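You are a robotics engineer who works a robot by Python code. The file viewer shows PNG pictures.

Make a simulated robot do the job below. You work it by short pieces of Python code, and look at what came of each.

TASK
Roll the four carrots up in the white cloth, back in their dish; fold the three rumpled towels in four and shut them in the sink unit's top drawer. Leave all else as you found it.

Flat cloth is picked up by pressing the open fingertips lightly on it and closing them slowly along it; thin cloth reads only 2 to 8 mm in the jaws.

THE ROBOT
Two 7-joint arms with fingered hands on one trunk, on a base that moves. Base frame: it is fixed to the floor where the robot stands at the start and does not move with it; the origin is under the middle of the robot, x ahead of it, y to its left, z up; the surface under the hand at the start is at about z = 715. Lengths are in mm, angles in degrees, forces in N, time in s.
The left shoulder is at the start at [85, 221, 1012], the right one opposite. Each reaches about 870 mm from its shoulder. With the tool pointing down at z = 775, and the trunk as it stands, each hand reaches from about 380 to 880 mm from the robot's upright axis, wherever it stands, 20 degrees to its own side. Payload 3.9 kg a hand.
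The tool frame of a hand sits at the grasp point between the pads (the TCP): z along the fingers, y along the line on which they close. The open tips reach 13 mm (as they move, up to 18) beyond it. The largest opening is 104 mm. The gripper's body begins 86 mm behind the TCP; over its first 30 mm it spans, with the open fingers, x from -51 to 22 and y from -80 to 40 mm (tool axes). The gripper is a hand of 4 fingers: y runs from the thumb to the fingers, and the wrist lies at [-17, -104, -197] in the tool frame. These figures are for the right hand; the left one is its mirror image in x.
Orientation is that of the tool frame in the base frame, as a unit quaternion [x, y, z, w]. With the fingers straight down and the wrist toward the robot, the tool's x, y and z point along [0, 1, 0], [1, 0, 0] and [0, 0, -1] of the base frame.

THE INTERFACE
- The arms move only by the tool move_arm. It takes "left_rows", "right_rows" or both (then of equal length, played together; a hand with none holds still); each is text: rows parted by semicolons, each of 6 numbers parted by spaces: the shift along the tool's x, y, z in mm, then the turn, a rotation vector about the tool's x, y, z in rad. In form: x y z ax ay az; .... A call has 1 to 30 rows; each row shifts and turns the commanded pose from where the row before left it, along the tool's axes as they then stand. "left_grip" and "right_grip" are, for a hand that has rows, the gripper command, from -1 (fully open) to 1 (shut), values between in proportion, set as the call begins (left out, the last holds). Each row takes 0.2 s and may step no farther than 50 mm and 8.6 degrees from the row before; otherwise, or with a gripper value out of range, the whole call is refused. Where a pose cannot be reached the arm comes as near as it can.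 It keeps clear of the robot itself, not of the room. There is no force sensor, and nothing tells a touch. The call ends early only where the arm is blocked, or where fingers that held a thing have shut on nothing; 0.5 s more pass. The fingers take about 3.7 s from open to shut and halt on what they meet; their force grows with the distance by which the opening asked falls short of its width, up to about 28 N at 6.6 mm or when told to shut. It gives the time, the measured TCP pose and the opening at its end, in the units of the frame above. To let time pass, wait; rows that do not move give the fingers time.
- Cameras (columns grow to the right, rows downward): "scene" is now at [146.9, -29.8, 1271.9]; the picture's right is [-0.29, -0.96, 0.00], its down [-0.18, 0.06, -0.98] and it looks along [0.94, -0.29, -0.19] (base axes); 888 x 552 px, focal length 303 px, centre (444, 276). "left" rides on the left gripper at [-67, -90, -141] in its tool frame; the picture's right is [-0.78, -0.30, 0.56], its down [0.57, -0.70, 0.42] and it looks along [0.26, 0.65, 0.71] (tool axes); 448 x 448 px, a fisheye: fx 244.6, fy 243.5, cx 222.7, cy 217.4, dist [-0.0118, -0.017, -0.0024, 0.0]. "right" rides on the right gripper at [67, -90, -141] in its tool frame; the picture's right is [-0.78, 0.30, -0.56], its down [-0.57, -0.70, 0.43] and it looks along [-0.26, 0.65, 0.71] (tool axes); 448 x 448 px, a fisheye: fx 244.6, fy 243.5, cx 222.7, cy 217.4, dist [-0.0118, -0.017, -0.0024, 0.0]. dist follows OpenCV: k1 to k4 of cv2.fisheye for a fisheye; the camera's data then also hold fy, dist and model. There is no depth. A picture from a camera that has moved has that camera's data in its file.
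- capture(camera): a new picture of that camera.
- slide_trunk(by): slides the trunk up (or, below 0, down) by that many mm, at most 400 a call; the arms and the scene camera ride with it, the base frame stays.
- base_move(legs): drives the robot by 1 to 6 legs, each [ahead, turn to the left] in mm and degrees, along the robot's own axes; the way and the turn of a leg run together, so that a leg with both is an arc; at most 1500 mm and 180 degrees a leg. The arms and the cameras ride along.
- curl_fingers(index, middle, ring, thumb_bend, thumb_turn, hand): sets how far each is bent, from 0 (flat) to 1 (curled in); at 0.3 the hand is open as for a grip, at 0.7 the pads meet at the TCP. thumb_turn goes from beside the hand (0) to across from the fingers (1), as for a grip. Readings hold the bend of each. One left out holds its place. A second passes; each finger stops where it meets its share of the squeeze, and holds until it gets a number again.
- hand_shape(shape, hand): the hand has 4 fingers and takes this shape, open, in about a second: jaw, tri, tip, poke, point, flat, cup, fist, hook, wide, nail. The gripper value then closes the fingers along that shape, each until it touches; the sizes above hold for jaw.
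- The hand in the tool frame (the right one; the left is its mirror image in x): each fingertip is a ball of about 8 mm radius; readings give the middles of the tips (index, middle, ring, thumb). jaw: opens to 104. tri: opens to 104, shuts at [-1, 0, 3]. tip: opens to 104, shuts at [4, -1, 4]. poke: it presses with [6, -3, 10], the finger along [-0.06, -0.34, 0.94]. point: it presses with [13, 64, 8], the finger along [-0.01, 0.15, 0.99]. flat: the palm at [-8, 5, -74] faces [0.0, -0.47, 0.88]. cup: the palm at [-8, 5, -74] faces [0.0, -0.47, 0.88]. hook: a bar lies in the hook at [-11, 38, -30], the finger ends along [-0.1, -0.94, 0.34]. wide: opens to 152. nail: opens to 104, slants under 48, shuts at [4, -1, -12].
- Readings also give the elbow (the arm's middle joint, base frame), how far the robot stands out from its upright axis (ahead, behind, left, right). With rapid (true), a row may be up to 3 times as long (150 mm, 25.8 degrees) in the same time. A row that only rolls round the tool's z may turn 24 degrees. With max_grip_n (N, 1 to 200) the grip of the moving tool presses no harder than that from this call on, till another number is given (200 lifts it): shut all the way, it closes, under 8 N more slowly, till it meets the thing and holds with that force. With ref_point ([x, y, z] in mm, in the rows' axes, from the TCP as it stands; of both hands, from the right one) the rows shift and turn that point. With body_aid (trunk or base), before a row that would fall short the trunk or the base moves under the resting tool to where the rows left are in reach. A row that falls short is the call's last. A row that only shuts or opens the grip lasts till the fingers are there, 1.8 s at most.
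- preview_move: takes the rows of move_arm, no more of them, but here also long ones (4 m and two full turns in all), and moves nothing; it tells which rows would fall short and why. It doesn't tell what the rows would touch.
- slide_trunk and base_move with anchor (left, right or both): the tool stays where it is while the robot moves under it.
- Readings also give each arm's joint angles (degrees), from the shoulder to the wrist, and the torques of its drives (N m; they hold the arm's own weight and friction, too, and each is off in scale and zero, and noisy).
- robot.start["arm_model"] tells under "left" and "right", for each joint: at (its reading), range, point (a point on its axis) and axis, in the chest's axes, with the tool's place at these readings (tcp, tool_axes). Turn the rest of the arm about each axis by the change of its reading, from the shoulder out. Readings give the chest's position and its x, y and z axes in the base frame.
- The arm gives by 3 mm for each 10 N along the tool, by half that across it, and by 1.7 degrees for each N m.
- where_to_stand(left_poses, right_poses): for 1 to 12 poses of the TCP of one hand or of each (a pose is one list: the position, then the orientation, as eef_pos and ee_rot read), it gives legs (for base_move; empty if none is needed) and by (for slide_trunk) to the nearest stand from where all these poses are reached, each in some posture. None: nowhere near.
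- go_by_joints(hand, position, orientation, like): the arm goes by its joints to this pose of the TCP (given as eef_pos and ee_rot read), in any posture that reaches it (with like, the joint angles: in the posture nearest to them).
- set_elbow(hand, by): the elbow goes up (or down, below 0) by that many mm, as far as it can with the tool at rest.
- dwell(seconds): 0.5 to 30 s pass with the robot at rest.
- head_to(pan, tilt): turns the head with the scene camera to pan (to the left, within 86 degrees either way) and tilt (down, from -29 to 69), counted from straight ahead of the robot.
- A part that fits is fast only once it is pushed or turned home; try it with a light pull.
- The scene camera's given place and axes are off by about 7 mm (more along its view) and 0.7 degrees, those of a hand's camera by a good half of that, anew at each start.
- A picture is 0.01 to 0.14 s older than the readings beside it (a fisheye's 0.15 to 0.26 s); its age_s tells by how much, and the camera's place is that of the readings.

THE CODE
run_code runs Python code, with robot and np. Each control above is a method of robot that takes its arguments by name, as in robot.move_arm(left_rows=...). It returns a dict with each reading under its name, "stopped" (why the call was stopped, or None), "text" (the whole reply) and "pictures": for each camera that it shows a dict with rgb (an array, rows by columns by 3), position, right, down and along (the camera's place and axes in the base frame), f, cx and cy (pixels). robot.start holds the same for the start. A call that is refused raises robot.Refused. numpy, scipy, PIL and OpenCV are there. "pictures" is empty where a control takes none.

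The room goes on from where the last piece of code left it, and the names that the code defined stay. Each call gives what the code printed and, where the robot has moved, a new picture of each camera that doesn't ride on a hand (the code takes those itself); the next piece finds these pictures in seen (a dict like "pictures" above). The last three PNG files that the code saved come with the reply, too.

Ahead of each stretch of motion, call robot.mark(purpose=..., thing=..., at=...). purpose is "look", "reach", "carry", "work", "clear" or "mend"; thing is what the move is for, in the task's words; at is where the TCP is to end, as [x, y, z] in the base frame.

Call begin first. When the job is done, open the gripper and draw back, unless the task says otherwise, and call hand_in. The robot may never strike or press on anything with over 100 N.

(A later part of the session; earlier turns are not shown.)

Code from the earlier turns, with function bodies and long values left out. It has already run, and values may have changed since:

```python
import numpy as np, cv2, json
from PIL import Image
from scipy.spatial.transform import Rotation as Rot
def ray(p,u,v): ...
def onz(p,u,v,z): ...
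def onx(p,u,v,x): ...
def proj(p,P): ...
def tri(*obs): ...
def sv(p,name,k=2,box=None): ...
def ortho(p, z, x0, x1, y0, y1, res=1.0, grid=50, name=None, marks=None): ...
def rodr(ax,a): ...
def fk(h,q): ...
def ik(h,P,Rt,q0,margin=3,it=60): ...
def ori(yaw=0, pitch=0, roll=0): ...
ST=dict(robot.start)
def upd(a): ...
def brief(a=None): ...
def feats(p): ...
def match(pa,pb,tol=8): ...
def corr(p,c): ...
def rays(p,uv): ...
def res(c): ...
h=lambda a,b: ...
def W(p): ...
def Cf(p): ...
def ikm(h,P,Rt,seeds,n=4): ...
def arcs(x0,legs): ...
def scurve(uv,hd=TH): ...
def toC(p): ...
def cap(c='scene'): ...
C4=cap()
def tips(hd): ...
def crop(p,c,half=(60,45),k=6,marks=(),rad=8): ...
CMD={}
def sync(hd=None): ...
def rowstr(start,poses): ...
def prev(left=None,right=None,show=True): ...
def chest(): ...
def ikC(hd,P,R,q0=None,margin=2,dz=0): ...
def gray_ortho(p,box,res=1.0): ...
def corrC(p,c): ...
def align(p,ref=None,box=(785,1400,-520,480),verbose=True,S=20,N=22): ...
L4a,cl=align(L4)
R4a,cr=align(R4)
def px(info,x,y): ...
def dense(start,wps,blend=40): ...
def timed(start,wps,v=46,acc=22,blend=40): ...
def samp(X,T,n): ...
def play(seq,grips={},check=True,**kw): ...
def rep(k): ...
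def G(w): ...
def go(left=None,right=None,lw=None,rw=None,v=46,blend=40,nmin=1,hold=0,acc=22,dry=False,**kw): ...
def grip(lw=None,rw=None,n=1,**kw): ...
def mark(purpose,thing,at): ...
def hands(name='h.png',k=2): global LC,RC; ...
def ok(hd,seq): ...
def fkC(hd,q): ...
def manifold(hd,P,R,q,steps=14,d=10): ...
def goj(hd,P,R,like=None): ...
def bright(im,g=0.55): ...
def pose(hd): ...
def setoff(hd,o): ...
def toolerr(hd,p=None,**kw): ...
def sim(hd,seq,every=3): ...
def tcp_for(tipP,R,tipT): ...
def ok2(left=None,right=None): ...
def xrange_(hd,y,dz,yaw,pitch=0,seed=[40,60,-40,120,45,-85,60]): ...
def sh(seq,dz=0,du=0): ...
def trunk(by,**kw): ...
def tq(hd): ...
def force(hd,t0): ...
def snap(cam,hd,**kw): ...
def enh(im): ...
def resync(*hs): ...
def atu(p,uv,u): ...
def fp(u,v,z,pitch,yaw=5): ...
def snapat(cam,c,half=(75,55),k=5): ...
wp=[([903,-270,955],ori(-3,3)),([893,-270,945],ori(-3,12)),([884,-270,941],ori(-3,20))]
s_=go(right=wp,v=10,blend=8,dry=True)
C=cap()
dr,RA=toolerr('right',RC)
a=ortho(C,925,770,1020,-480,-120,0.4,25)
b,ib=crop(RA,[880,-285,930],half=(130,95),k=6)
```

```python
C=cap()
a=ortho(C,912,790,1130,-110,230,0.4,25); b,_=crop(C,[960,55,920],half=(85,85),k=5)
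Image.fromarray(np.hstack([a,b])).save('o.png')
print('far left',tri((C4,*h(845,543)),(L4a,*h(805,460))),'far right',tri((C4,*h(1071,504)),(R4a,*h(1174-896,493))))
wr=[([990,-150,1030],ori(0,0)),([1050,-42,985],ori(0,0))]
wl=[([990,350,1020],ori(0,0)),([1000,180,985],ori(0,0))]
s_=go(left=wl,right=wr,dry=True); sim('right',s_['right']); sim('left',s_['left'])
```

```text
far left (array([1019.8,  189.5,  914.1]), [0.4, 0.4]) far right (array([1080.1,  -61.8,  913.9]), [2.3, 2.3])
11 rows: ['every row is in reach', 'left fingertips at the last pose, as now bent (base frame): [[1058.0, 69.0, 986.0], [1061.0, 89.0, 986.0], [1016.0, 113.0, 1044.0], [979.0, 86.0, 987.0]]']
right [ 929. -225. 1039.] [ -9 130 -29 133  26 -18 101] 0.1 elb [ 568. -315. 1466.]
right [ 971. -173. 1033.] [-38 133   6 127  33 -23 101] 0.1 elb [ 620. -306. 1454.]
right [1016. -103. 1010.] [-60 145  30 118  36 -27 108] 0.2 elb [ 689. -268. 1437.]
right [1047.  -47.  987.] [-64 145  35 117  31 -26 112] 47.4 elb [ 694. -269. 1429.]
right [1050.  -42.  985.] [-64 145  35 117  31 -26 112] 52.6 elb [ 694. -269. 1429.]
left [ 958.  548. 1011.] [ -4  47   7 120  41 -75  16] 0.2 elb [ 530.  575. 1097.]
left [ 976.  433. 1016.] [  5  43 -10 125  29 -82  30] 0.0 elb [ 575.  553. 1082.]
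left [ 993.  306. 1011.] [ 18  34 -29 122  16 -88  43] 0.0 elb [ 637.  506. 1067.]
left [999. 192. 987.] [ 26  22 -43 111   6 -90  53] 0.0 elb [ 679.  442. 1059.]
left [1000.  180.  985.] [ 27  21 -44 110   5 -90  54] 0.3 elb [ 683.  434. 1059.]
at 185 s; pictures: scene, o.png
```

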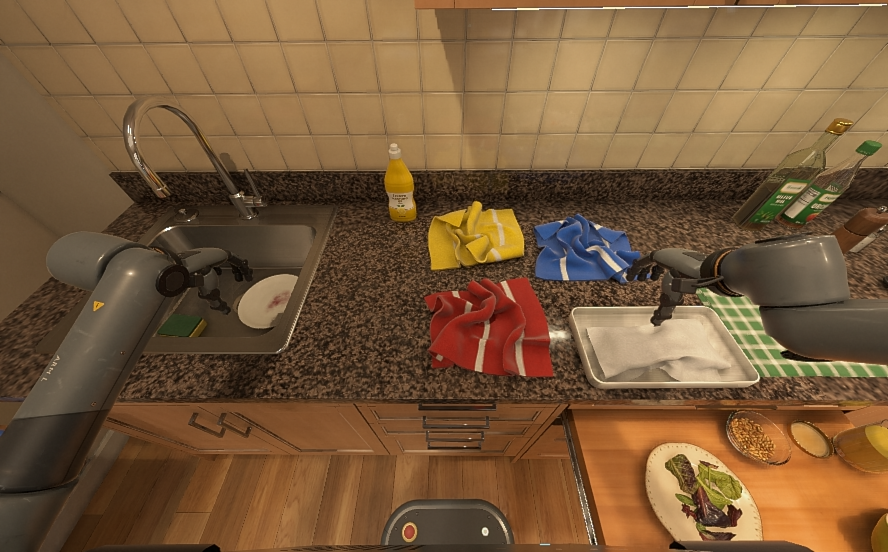

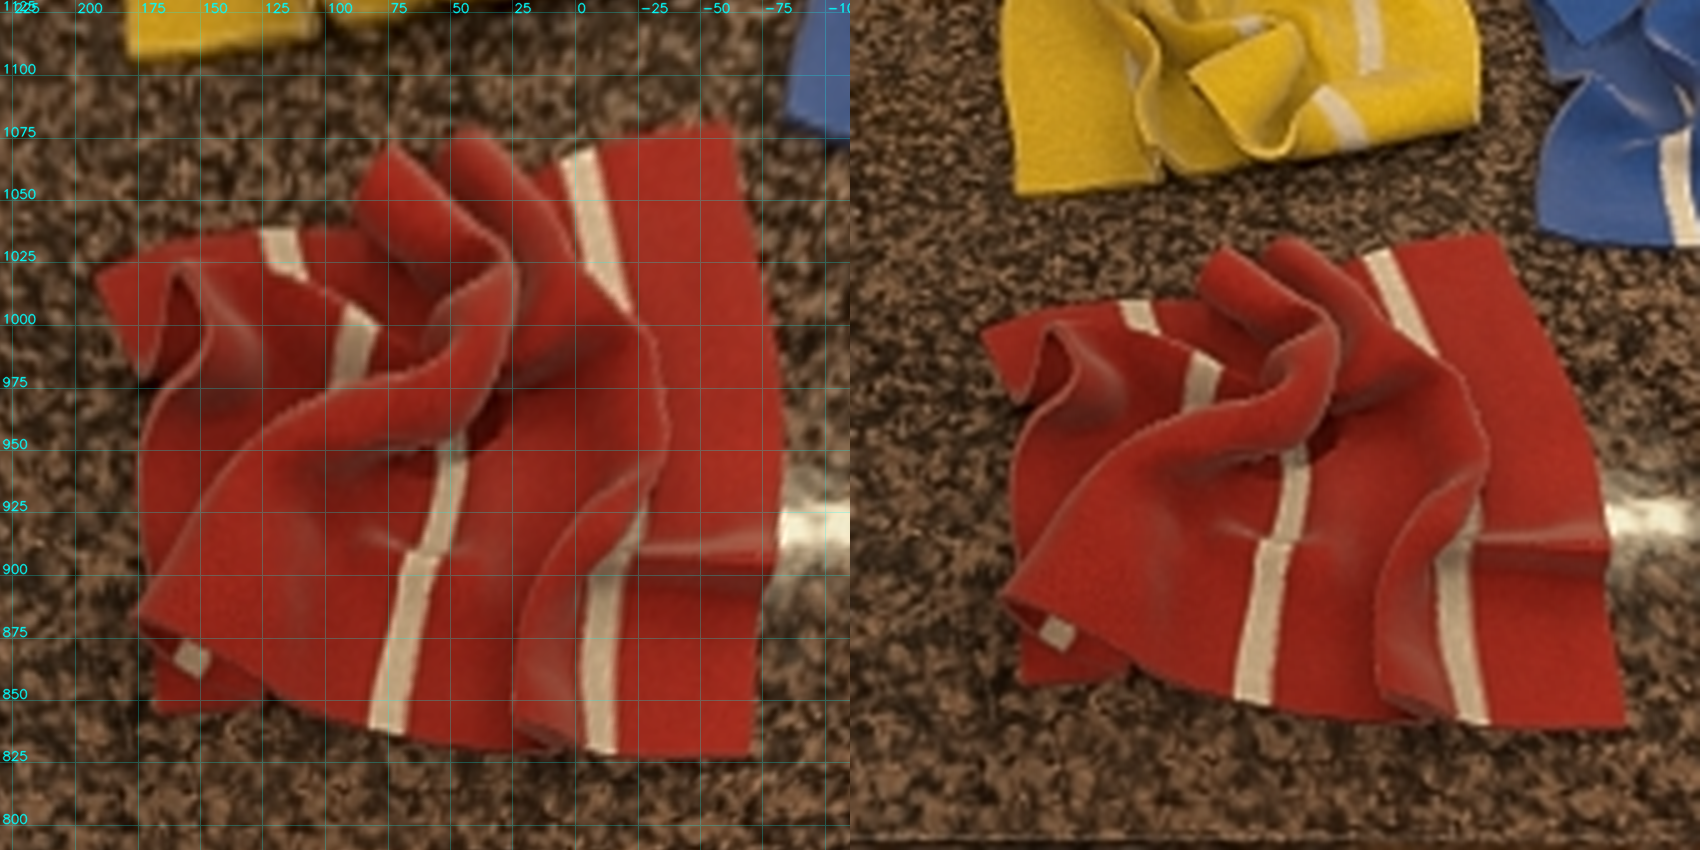

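```python
mark('reach','red towel, far corners',[1050,-42,965])
r_=upd(robot.set_elbow(hand='right',by=-230)); print(r_['stopped'],ST['right_joint angles'],Cf(ST['right_elbow']))
upd(robot.hand_shape(shape='tri',hand='right')); sync()
wr=[([990,-150,1030],ori(0,0)),([1048,-42,975],ori(0,0))]
wl=[([990,350,1020],ori(0,0)),([1003,175,985],ori(0,0))]
s_=go(left=wl,right=wr,dry=True); sim('right',s_['right'])
go(left=wl,right=wr,lw=44,rw=44)
hands()
dr,RA=toolerr('right',RC); dl,LA=toolerr('left',LC,box=(785,1400,-100,900))
```

```text
None [108.2, 120.1, -139.4, 137.7, 40.0, -37.6, 63.9] [ 513.1186274  -361.58442198 1370.1       ]
11 rows: ['every row is in reach', 'left fingertips at the last pose, as now bent (base frame): [[1061.0, 64.0, 985.0], [1064.0, 85.0, 985.0], [1019.0, 108.0, 1043.0], [982.0, 81.0, 986.0]]']
right [ 929. -225. 1040.] [ 108  118 -140  137   39  -38   65] 0.2 elb [ 521. -362. 1373.]
right [ 972. -172. 1033.] [ 109  101 -140  132   35  -36   82] 0.0 elb [ 604. -351. 1399.]
right [1016. -102. 1006.] [ 103   81 -134  124   31  -37   99] 0.0 elb [ 696. -311. 1405.]
right [1045.  -47.  978.] [  98   67 -129  116   32  -39  107] 0.0 elb [ 753. -271. 1388.]
right [1048.  -42.  975.] [  98   66 -129  116   32  -39  107] 0.1 elb [ 757. -267. 1386.]
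left at [1002.2  174.7  985.1] err [-0.8 -0.3  0.1] [ 0.  -0.2 -0.2] w 44.0 q [28, 20, -44, 109, 4, -90, 53] t 191.5
right at [1049.2  -41.8  976.6] err [1.2 0.2 1.6] [ 0.2 -0.2 -0.5] w 42.7 q [88, 70, -116, 116, 34, -44, 99] t 191.5
n 184 med 0.11 c [ 0.2  -0.85  0.35  2.58  0.79  0.2 ]
right camera says TCP shift [5.1 1.9 1.3] OFF [ 4.6 -1.   0. ]
n 94 med 0.22 c [-0.56  1.23  0.32 -2.38  1.02 -3.09]
left camera says TCP shift [-5.8  0.1 -5.6] OFF [-8.4 -0.2 -4.4]
at 192 s; pictures: scene, h.png
```

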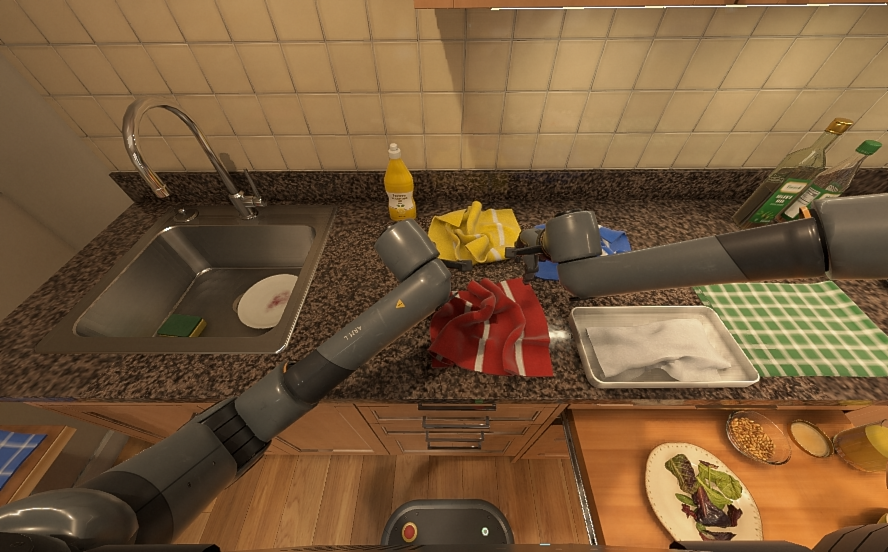

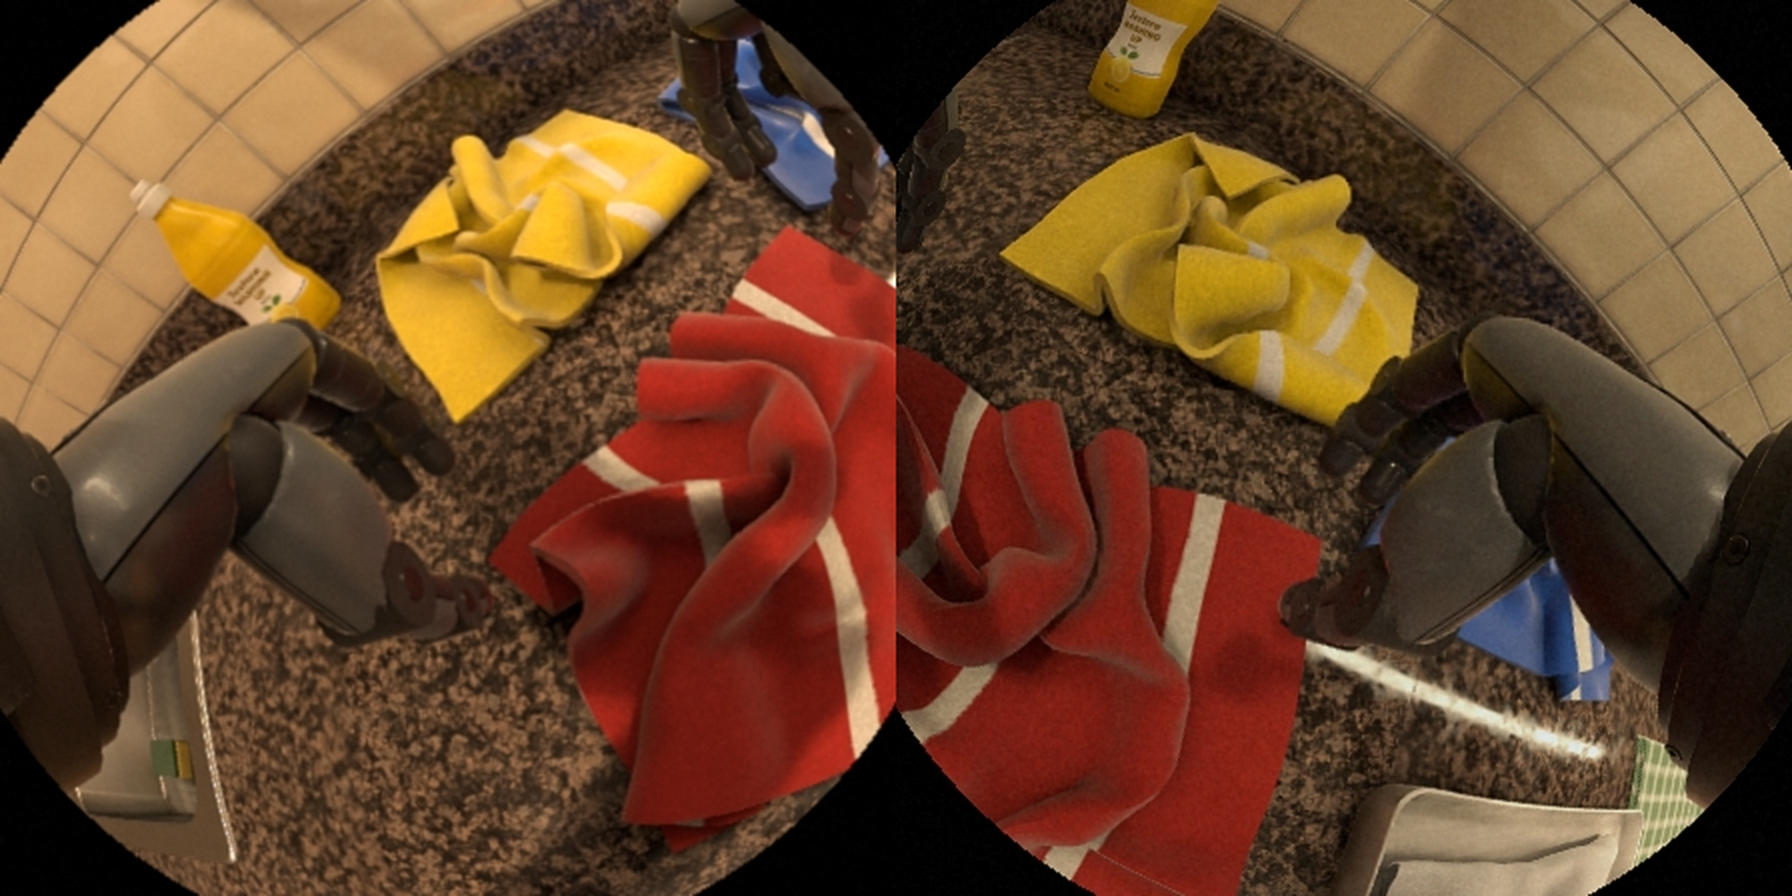

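```python
def po(p,u,v,z): return (p,*proj(p,[u,v,z]))
print('ridge end',tri(po(C,1025,157,912),(LA,*h(534,547))),'ridge at stripe',tri(po(C,1003,86,912),(LA,*h(703,482))))
print('corner',tri(po(C,1019,192,912),(LA,*h(491,562))),'foot',tri(po(C,980,171,912),(LA,*h(552,613))),'stripe far',tri(po(C,1039,120,912),(LA,*h(594,455))))
print('right corner',tri(po(C,1081,-62,912),(RA,*h(1322-896,541)),(LA,*h(787,227))))
b=ortho(LA,913,930,1120,60,250,0.25,25); c=ortho(RA,913,930,1120,-110,80,0.25,25); Image.fromarray(bright(np.hstack([b,c]),0.8)).save('o.png')
```

```text
ridge end (array([993.1, 155.7, 954.8]), [0.4, 0.4]) ridge at stripe (array([981.8,  87.7, 941.9]), [0.9, 0.9])
corner (array([1017.5,  191.4,  913.1]), [0.7, 0.7]) foot (array([975.9, 171. , 918.6]), [0.4, 0.4]) stripe far (array([1032.8,  119.6,  919.5]), [0.7, 0.7])
right corner (array([1081.2,  -62.1,  911. ]), [0.5, 0.4, 0.3])
at 192 s; pictures: o.png
```

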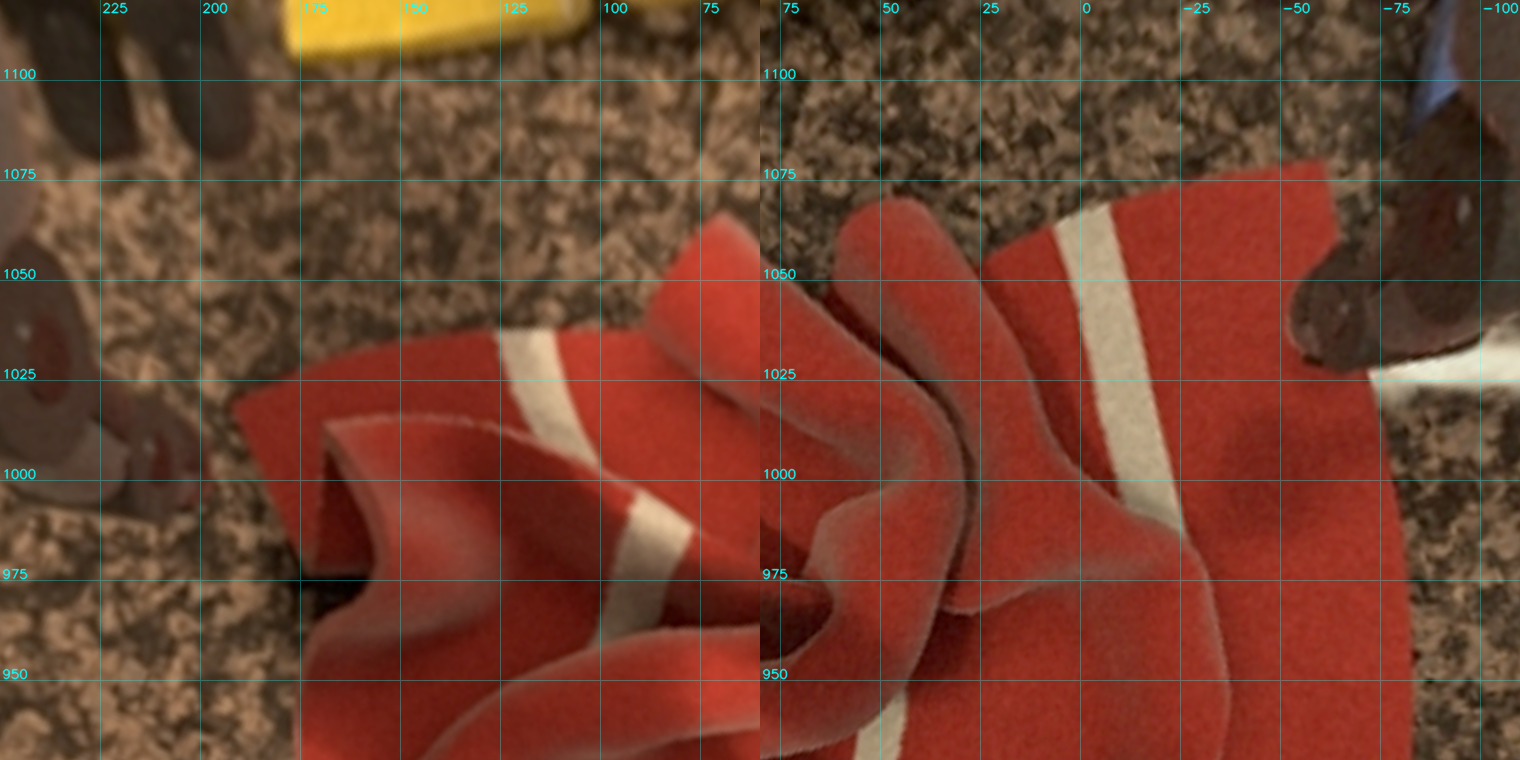

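```python
setoff('right',[5.1,1.9,1.3]); setoff('left',[-6.5,0.1,-5.2]); resync()
Rl=ori(-85,0.7); Rr=ori(-36,0.5)
wl=[([1014,162,975],Rl),([1016,158,940],Rl)]; wr=[([1048,-38,965],Rr),([1048,-38,940],Rr)]
s_=go(left=wl,right=wr,dry=True); sim('left',s_['left'],5)
go(left=wl,right=wr,lw=40,rw=40,blend=10)
hands('h.png')
dr,RA=toolerr('right',RC); dl,LA=toolerr('left',LC,box=(785,1400,-100,900))
```

```text
14 rows: ['every row is in reach', 'left fingertips at the last pose, as now bent (base frame): [[1024.0, 30.0, 942.0], [1044.0, 30.0, 942.0], [1063.0, 67.0, 999.0], [1033.0, 90.0, 942.0]]']
left [1004.  175.  984.] [ 27  20 -43 109   6 -89  52] 0.1 elb [ 684.  430. 1058.]
left [1008.  169.  980.] [ 30  29 -40 110  32 -73  19] 0.0 elb [ 693.  473. 1081.]
left [1013.  164.  976.] [ 39  33 -39 100  66 -71 -24] 0.0 elb [ 730.  481. 1119.]
left [1016.  158.  940.] [ 41  30 -41  91  73 -71 -39] 0.2 elb [ 739.  465. 1120.]
left at [1015.8  157.7  940.3] err [-0.2 -0.3  0.3] [ 0.   0.1 -0.2] w 39.1 q [41, 30, -41, 91, 73, -71, -40] t 194.8
right at [1048.3  -38.6  939.3] err [ 0.3 -0.6 -0.7] [-0.  -0.2 -0.1] w 40.2 q [84, 56, -112, 110, 43, -70, 129] t 194.8
n 134 med 0.13 c [ 0.12 -0.75  0.24  1.73  1.58  1.22]
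right camera says TCP shift [4.  2.  1.5] OFF [5.1 1.9 1.3]
n 59 med 0.14 c [-0.39  0.9  -0.1  -4.2   5.7  -2.66]
left camera says TCP shift [-6.6  4.6 -3.2] OFF [-6.5  0.1 -5.2]
at 195 s; pictures: scene, h.png
```

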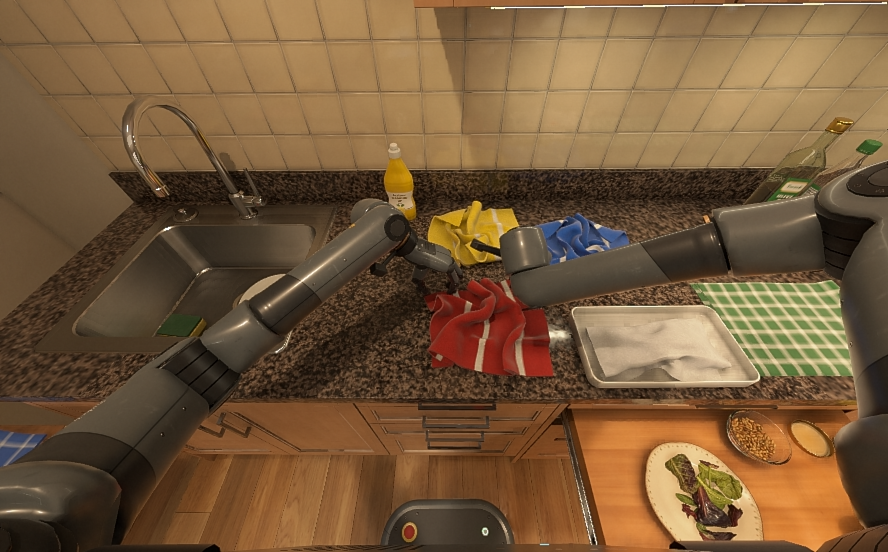

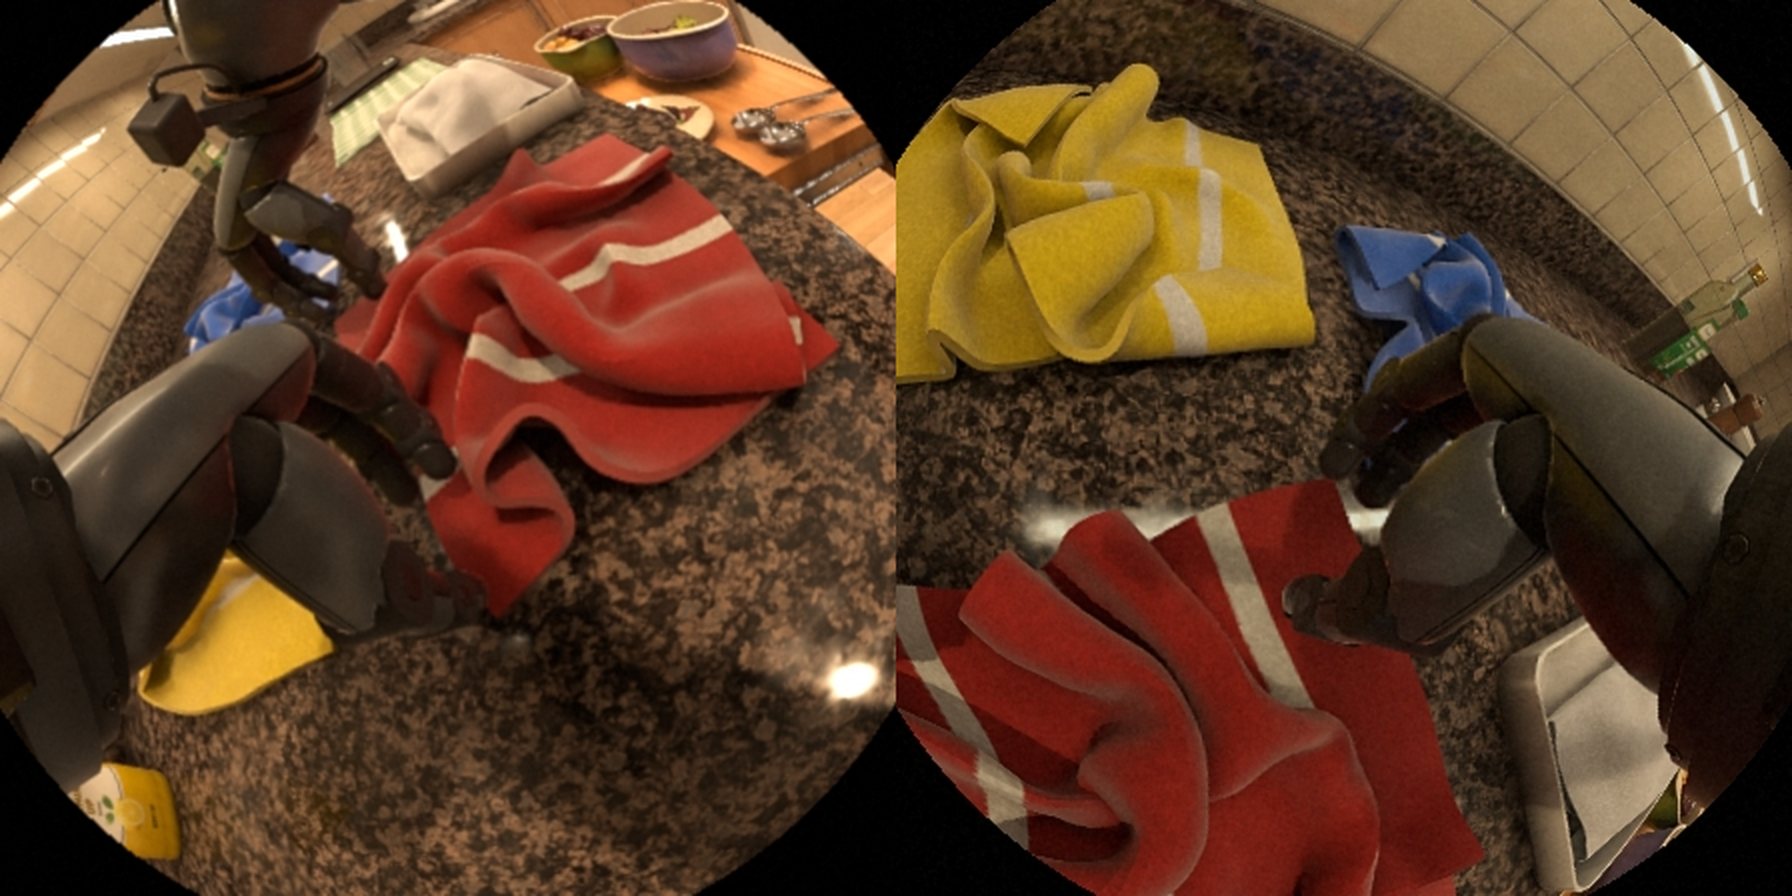

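```python
setoff('right',dr); setoff('left',dl); resync()
go(left=[([1015,158,920],Rl,0.3)],right=[([1048,-38,920],Rr,0.3)])
e={k:pose(k)[0][2]-CMD[k][0][2] for k in('left','right')}; print(e)
```

```text
left at [1015.6  158.8  923.5] err [0.6 0.8 3.5] [ 0.1 -0.2 -0.1] w 39.3 q [40, 28, -42, 89, 72, -69, -41] t 195.9
right at [1047.2  -38.5  921.8] err [-0.8 -0.5  1.8] [-0.1 -0.3  0. ] w 40.5 q [82, 55, -113, 108, 41, -69, 130] t 195.9
{'left': np.float64(3.487623308565162), 'right': np.float64(1.7676444531329025)}
at 196 s; pictures: scene
```

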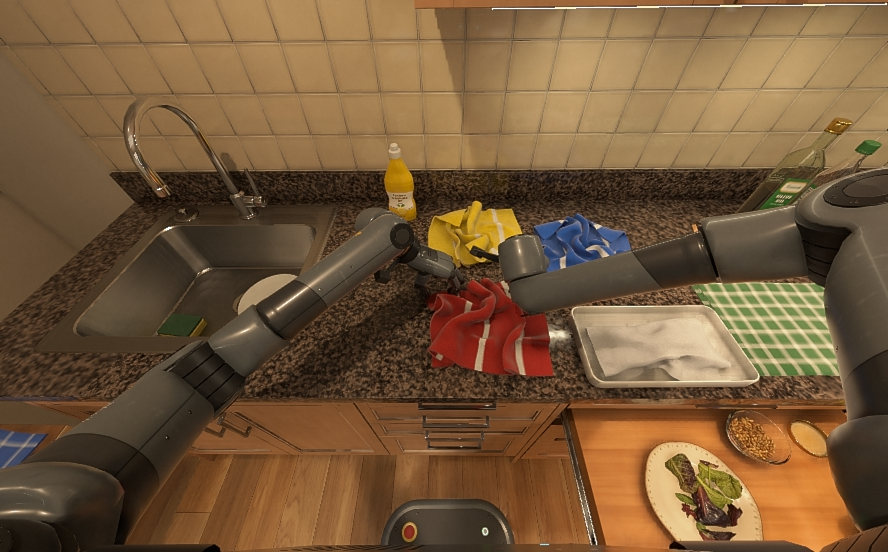

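```python
go(left=[([1015,158,920.3],Rl,0.3)],right=[([1048,-38,918.7],Rr,0.3)],lw=0,rw=0,hold=10,max_grip_n=7)
print(ST['left_fingertips'],ST['right_fingertips'])
mark('work','red towel, lift and spread it',[950,60,1210])
go(left=[([1012,170,965],Rl,0.6)],right=[([1046,-40,965],Rr,0.6)],lw=0,rw=0,max_grip_n=200)
print(ST['left_fingertips'],ST['right_fingertips'])
hands()
```

```text
left at [1015.   157.9  924.2] err [ 0.  -0.1  3.9] [-0.1 -0.2 -0.1] w 0.0 q [40, 28, -42, 89, 72, -69, -41] t 198.6
right at [1047.   -37.4  922.3] err [-1.   0.6  3.6] [-0.1 -0.3  0. ] w 0.0 q [82, 55, -112, 108, 41, -69, 130] t 198.6
[[-6.9, 6.5, 4.4], [11.3, 4.2, 4.5], [29.9, -7.2, -57.5], [-0.1, -11.7, 3.6]] [[6.2, 5.7, 5.3], [-11.3, 6.7, 3.6], [-29.9, -7.5, -58.8], [-0.3, -13.6, 3.9]]
left at [1013.2  170.7  964.7] err [ 1.2  0.7 -0.3] [ 0.1  0.1 -0.1] w 0.0 q [41, 32, -39, 94, 74, -73, -38] t 199.7
right at [1045.6  -40.2  964.6] err [-0.4 -0.2 -0.4] [-0.  -0.2  0. ] w 0.0 q [86, 59, -111, 113, 45, -71, 127] t 199.7
[[-7.1, 7.4, 5.0], [11.0, 2.5, 3.0], [30.1, -5.2, -63.6], [1.0, -8.5, 3.2]] [[6.2, 5.7, 5.3], [-10.8, 4.6, 4.5], [-30.3, -5.2, -63.7], [-0.1, -13.5, 3.4]]
at 200 s; pictures: scene, h.png
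```

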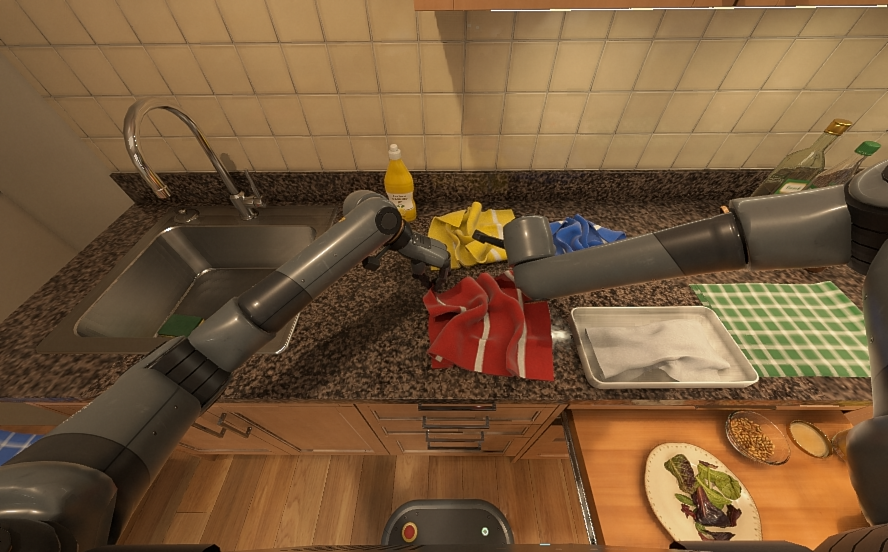

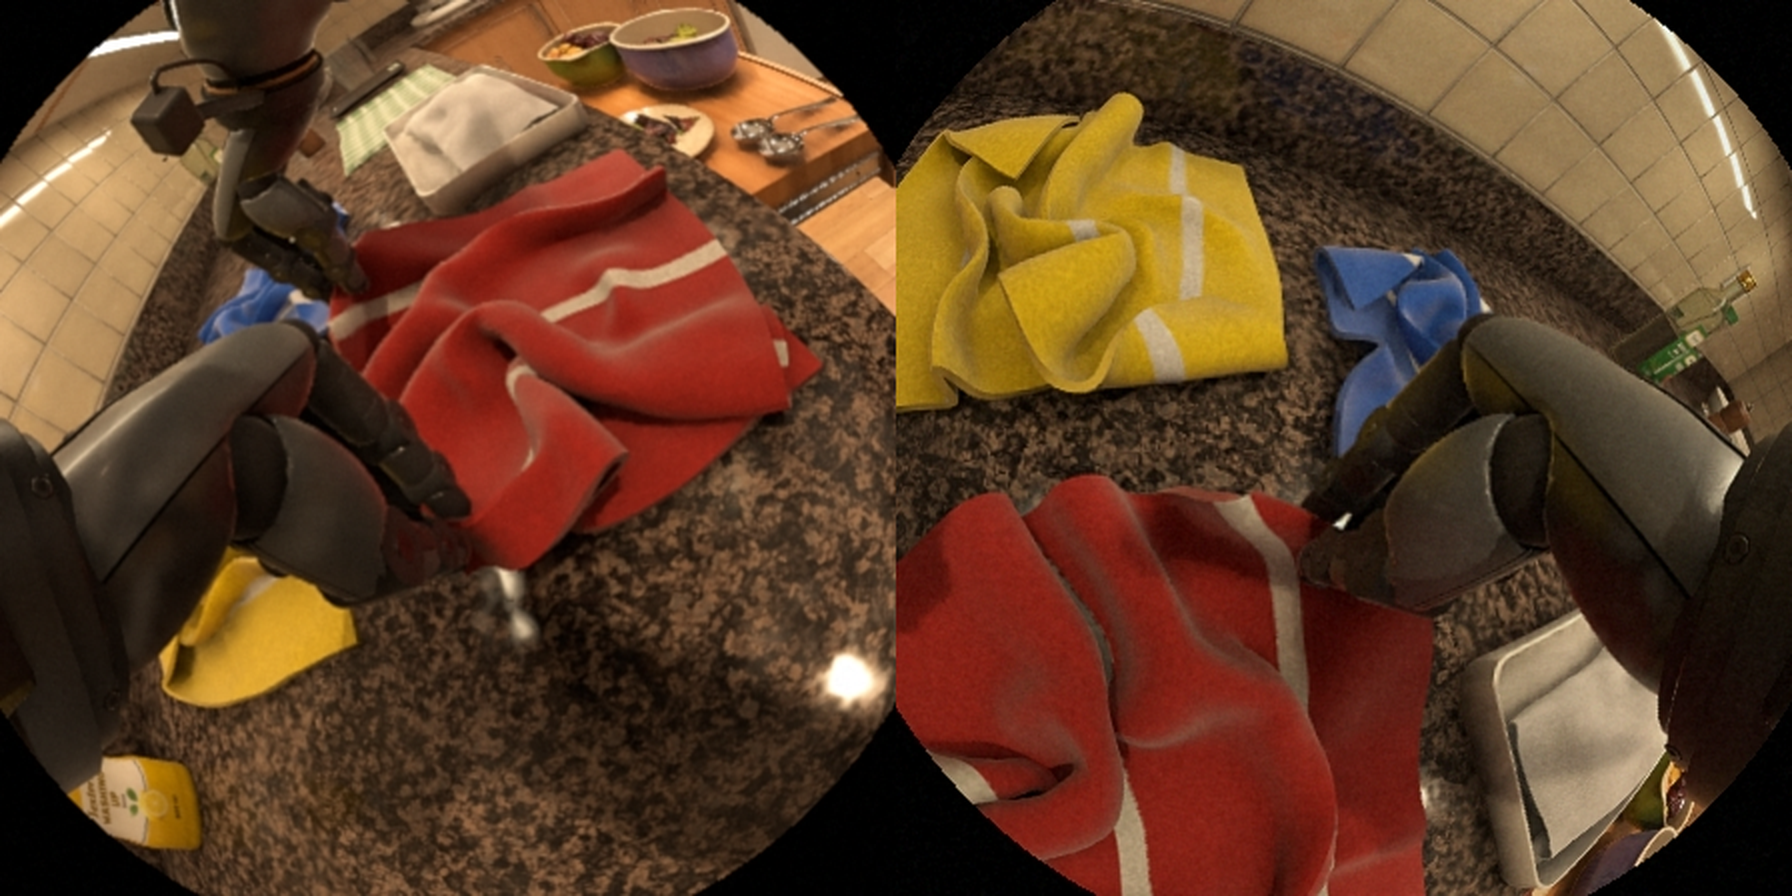

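```python
wl=[([995,230,1080],ori(-80,0)),([960,370,1225],ori(-75,0))]; wr=[([1015,-20,1080],ori(-25,0)),([960,70,1225],ori(-10,0))]
s_=go(left=wl,right=wr,dry=True,v=35); sim('left',s_['left'],5); sim('right',s_['right'],5)
go(left=wl,right=wr,v=35)
hands()
```

```text
11 rows: ['every row is in reach', 'left fingertips at the last pose, as now bent (base frame): [[992.0, 264.0, 1223.0], [1009.0, 271.0, 1225.0], [1027.0, 282.0, 1292.0], [998.0, 281.0, 1225.0]]']
left [1010.  176.  977.] [ 41  33 -38  96  74 -74 -36] 0.2 elb [ 737.  479. 1128.]
left [ 986.  267. 1119.] [ 40  48 -21 112  86 -87 -25] 0.0 elb [ 720.  545. 1172.]
left [ 960.  370. 1225.] [ 40  59  -3 112 101 -98 -24] 0.3 elb [ 695.  588. 1218.]
right [1043.  -38.  976.] [  87   60 -111  115   45  -72  126] 0.2 elb [ 780. -252. 1343.]
right [1001.    3. 1117.] [ 101   72 -103  132   58  -75  110] 0.0 elb [ 739. -277. 1413.]
right [ 960.   70. 1225.] [113  71 -92 135  76 -79 101] 0.2 elb [ 728. -259. 1460.]
left at [ 960.9  371.  1225.9] err [0.9 1.  0.9] [ 0.   0.  -0.2] w 0.0 q [41, 59, -3, 112, 102, -99, -24] t 202.6
right at [ 959.2   69.7 1225.4] err [-0.8 -0.3  0.4] [ 0.2 -0.  -0. ] w 0.0 q [113, 71, -91, 135, 77, -80, 100] t 202.6
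at 204 s; pictures: scene, h.png
```

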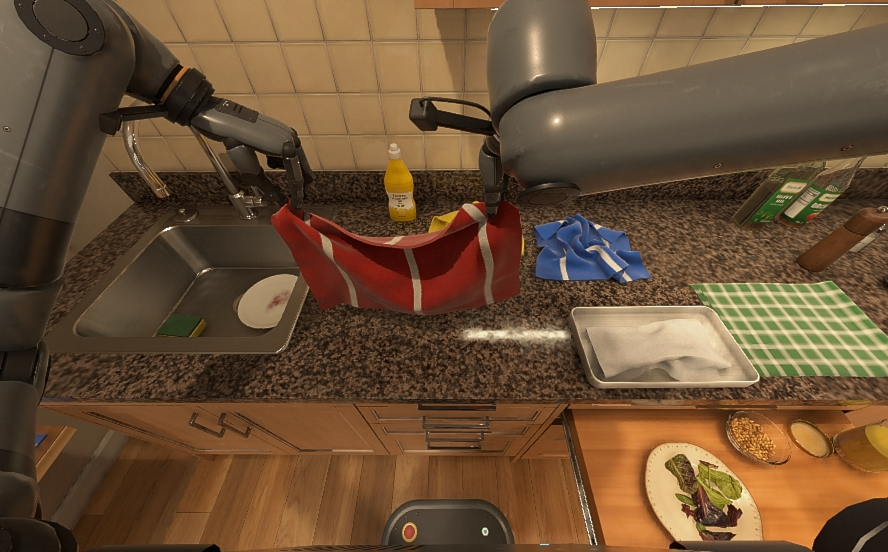

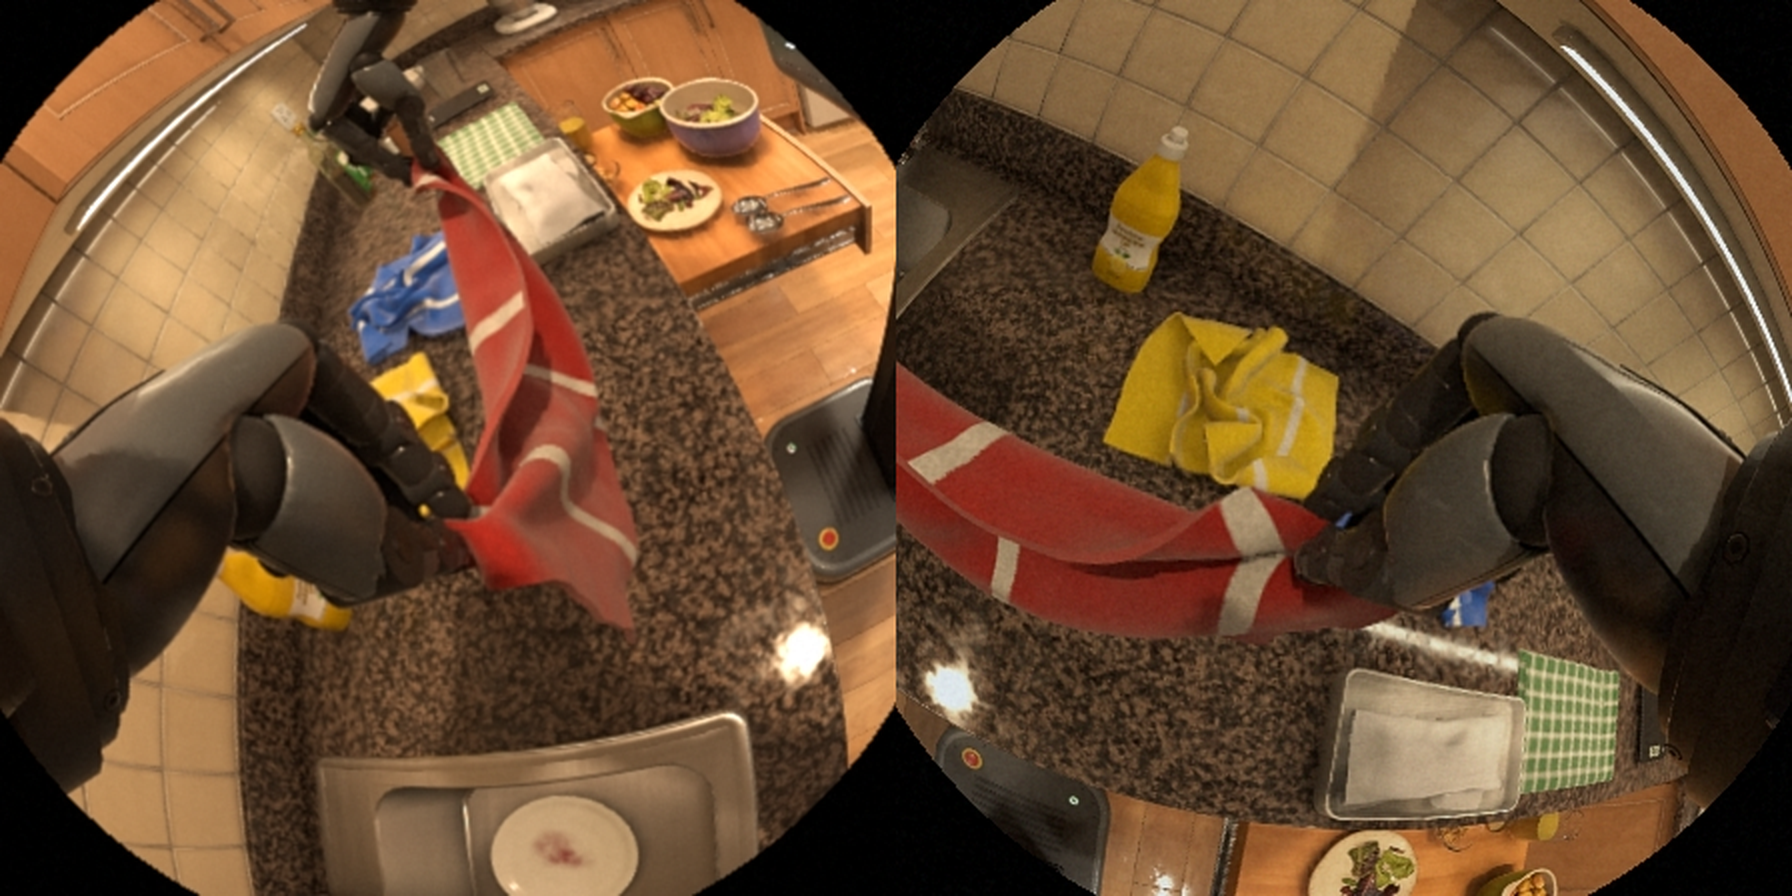

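```python
C=cap()
a,ia=crop(C,[960,220,1100],half=(150,75),k=6); Image.fromarray(bright(a,0.8)).save('a.png'); print(ia)
cl=[-0.4,0.9,-0.1,-4.5,4,-2.7]; cr=[0.2,-0.8,0.2,2,1,0.5]
LA=corrC(LC,cl); RA=corrC(RC,cr)
print('BL',tri((C,318,310),(LA,*h(632,632))),'B left stripe',tri((C,355,307),(LA,*h(634,560))))
print('top mid',tri((C,400,236),(LA,*h(472,338)),(RA,*h(988-896,426))))
print('top right stripe',tri((C,467,205),(RA,*h(1238-896,493))))
```

```text
(249, 185, 6)
BL (array([942.6, 394. , 981. ]), [7.6, 7.6]) B left stripe (array([939.4, 327.6, 978.5]), [5.6, 5.6])
top mid (array([ 964.6,  213.7, 1157.4]), [2.9, 2.9, 1.6])
top right stripe (array([ 961. ,  107.2, 1216.7]), [1.1, 1.1])
at 206 s; pictures: a.png
```

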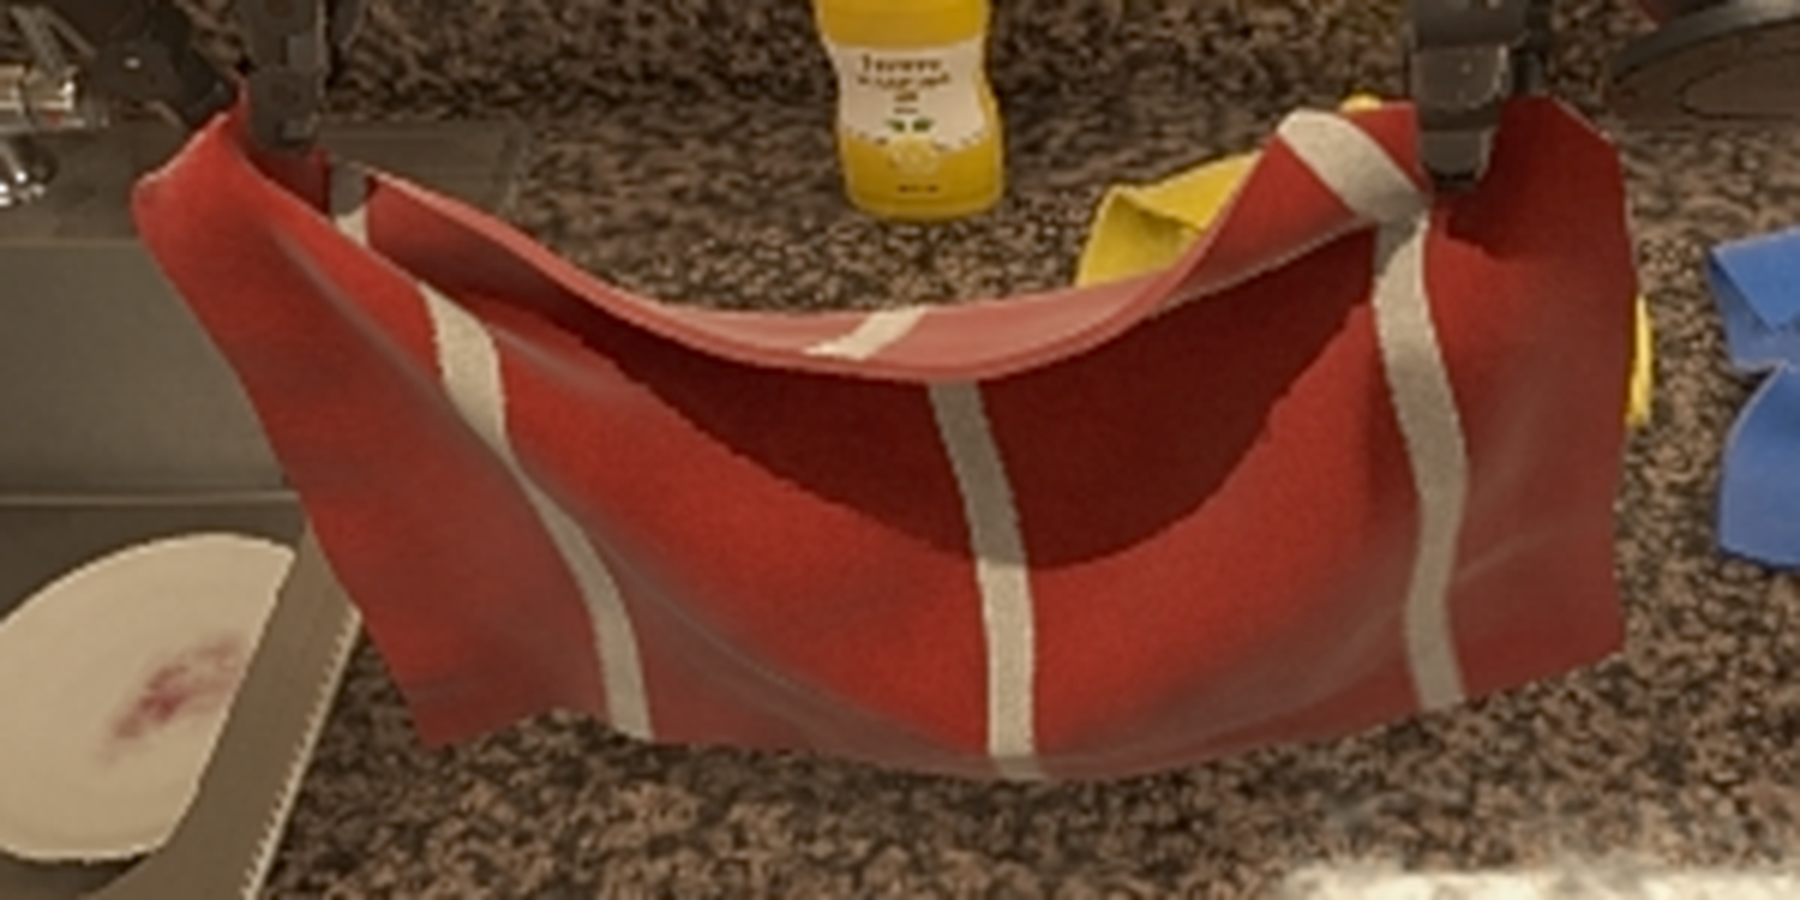

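```python
mark('work','red towel, lay its lower half flat',[1150,96,1000])
def both(path,vl,vr,yl,yr,dul=0,dur=0):
    # path rows: u,z,pitch (about the held edge, i.e. base v axis)
    L=[];R_=[]
    for r_ in path:
        u,z,p=r_[:3]; sp=r_[3] if len(r_)>3 else 1
        Rp=Rot.from_euler('y',-p,degrees=True).as_matrix()
        L.append(([u+dul,vl,z],Rp@ori(yl),sp)); R_.append(([u+dur,vr,z],Rp@ori(yr),sp))
    return L,R_
wl,wr=both([(915,1180,0),(945,1135,-5),(1060,1030,-15),(1148,995,-20)],412,97,-70,-25)
s_=go(left=wl,right=wr,dry=True,v=25,blend=30); sim('left',s_['left'],5); sim('right',s_['right'],5)
```

```text
19 rows: ['left hand would fall short: row 17, 18, 19 (row 17: the arm is stretched; short by 11.0 mm and 0.0 degrees; no clear posture reaches the last pose from here; it does with the base 100.0 mm ahead and 0.0 to the left; it does with the tool turned by [7.0, -29.0, -4.0] degrees about the base axes; with body_aid the robot looks for a place from which the rows are in reach)', 'left fingertips at the last pose, as now bent (base frame): [[1183.0, 287.0, 995.0], [1199.0, 295.0, 991.0], [1237.0, 306.0, 1049.0], [1187.0, 305.0, 996.0]]']
left [ 954.  376. 1219.] [ 38  60  -2 114 101 -98 -24] 0.3 elb [ 687.  593. 1213.]
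left [ 939.  412. 1144.] [ 24  61   1 115  98 -95 -28] 0.0 elb [ 640.  606. 1184.]
left [1014.  412. 1072.] [ 38  52 -15  91  92 -95 -36] 0.0 elb [ 703.  565. 1179.]
left [1100.  412. 1014.] [ 61  36 -28  44  85 -95 -55] 0.1 elb [ 795.  472. 1221.]
left [1148.  412.  995.] [ 77  26 -40   9  91 -88 -70] 32.1 elb [ 829.  395. 1277.]
right [ 954.   73. 1219.] [113  70 -92 136  76 -81 104] 0.3 elb [ 731. -255. 1458.]
right [ 936.   97. 1149.] [110  58 -96 134  76 -86 124] 0.0 elb [ 774. -209. 1445.]
right [1012.   97. 1074.] [ 102   48 -101  113   75  -78  112] 0.0 elb [ 807. -180. 1400.]
right [1098.   97. 1015.] [  94   34 -101   83   80  -73   94] 0.1 elb [ 833. -125. 1346.]
right [1148.   97.  995.] [  90   22 -100   58   85  -72   80] 0.1 elb [ 839.  -73. 1309.]
at 206 s; pictures: scene
```

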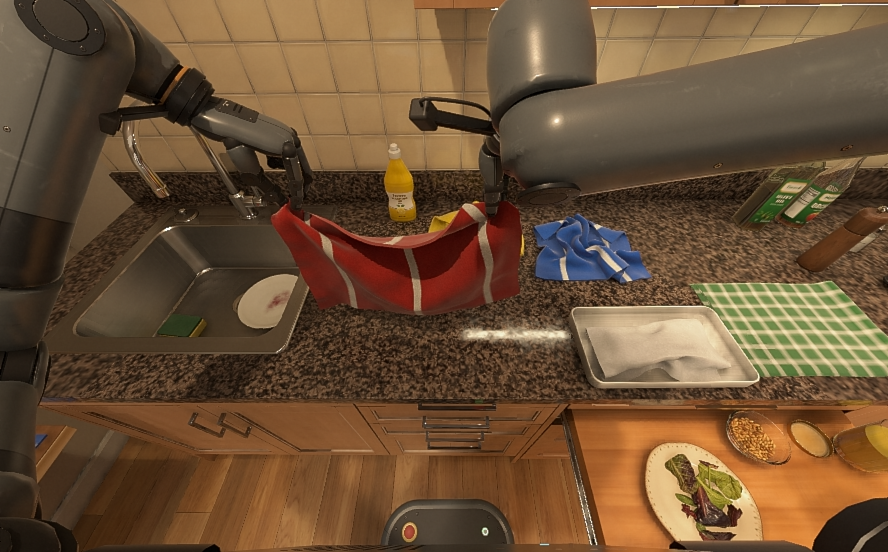

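```python
brief()
```

```text
t 202.6 stopped None base [467.7, 92.1, -4.9] chest [466.2, 93.0, 1293.8]
  left [998.1, 272.0, 1229.1] w 0.0 q [40.7, 59.1, -3.4, 111.5, 101.5, -99.0, -24.4] elb [750.1, 517.9, 1217.0]
  right [957.3, -24.2, 1223.9] w 0.0 q [113.2, 71.4, -91.4, 135.4, 76.8, -79.6, 100.4] elb [698.1, -328.1, 1456.9]
at 206 s; pictures: none, as the robot has not moved
```

```python
S=cap('scene'); sv(S['rgb'],'s.png') if False else None
from PIL import Image
Image.fromarray(S['rgb']).resize((1776,1104),Image.LANCZOS).save('s.png')
hands('h.png',2)
print(pose('left'),pose('right'))
```

```text
(array([ 960.86076143,  371.04210984, 1225.88762331]), array([[ 0.96687044,  0.25526762,  0.        ],
       [ 0.25526762, -0.96687044,  0.        ],
       [ 0.        ,  0.        , -1.        ]])) (array([ 959.22996129,   69.67478656, 1225.36764445]), array([[ 1.74106617e-01,  9.84726801e-01,  1.11721434e-04],
       [ 9.84722818e-01, -1.74106233e-01,  2.82672237e-03],
       [ 2.80300067e-03, -3.82136423e-04, -9.99995999e-01]]))
at 206 s; pictures: s.png, h.png
```

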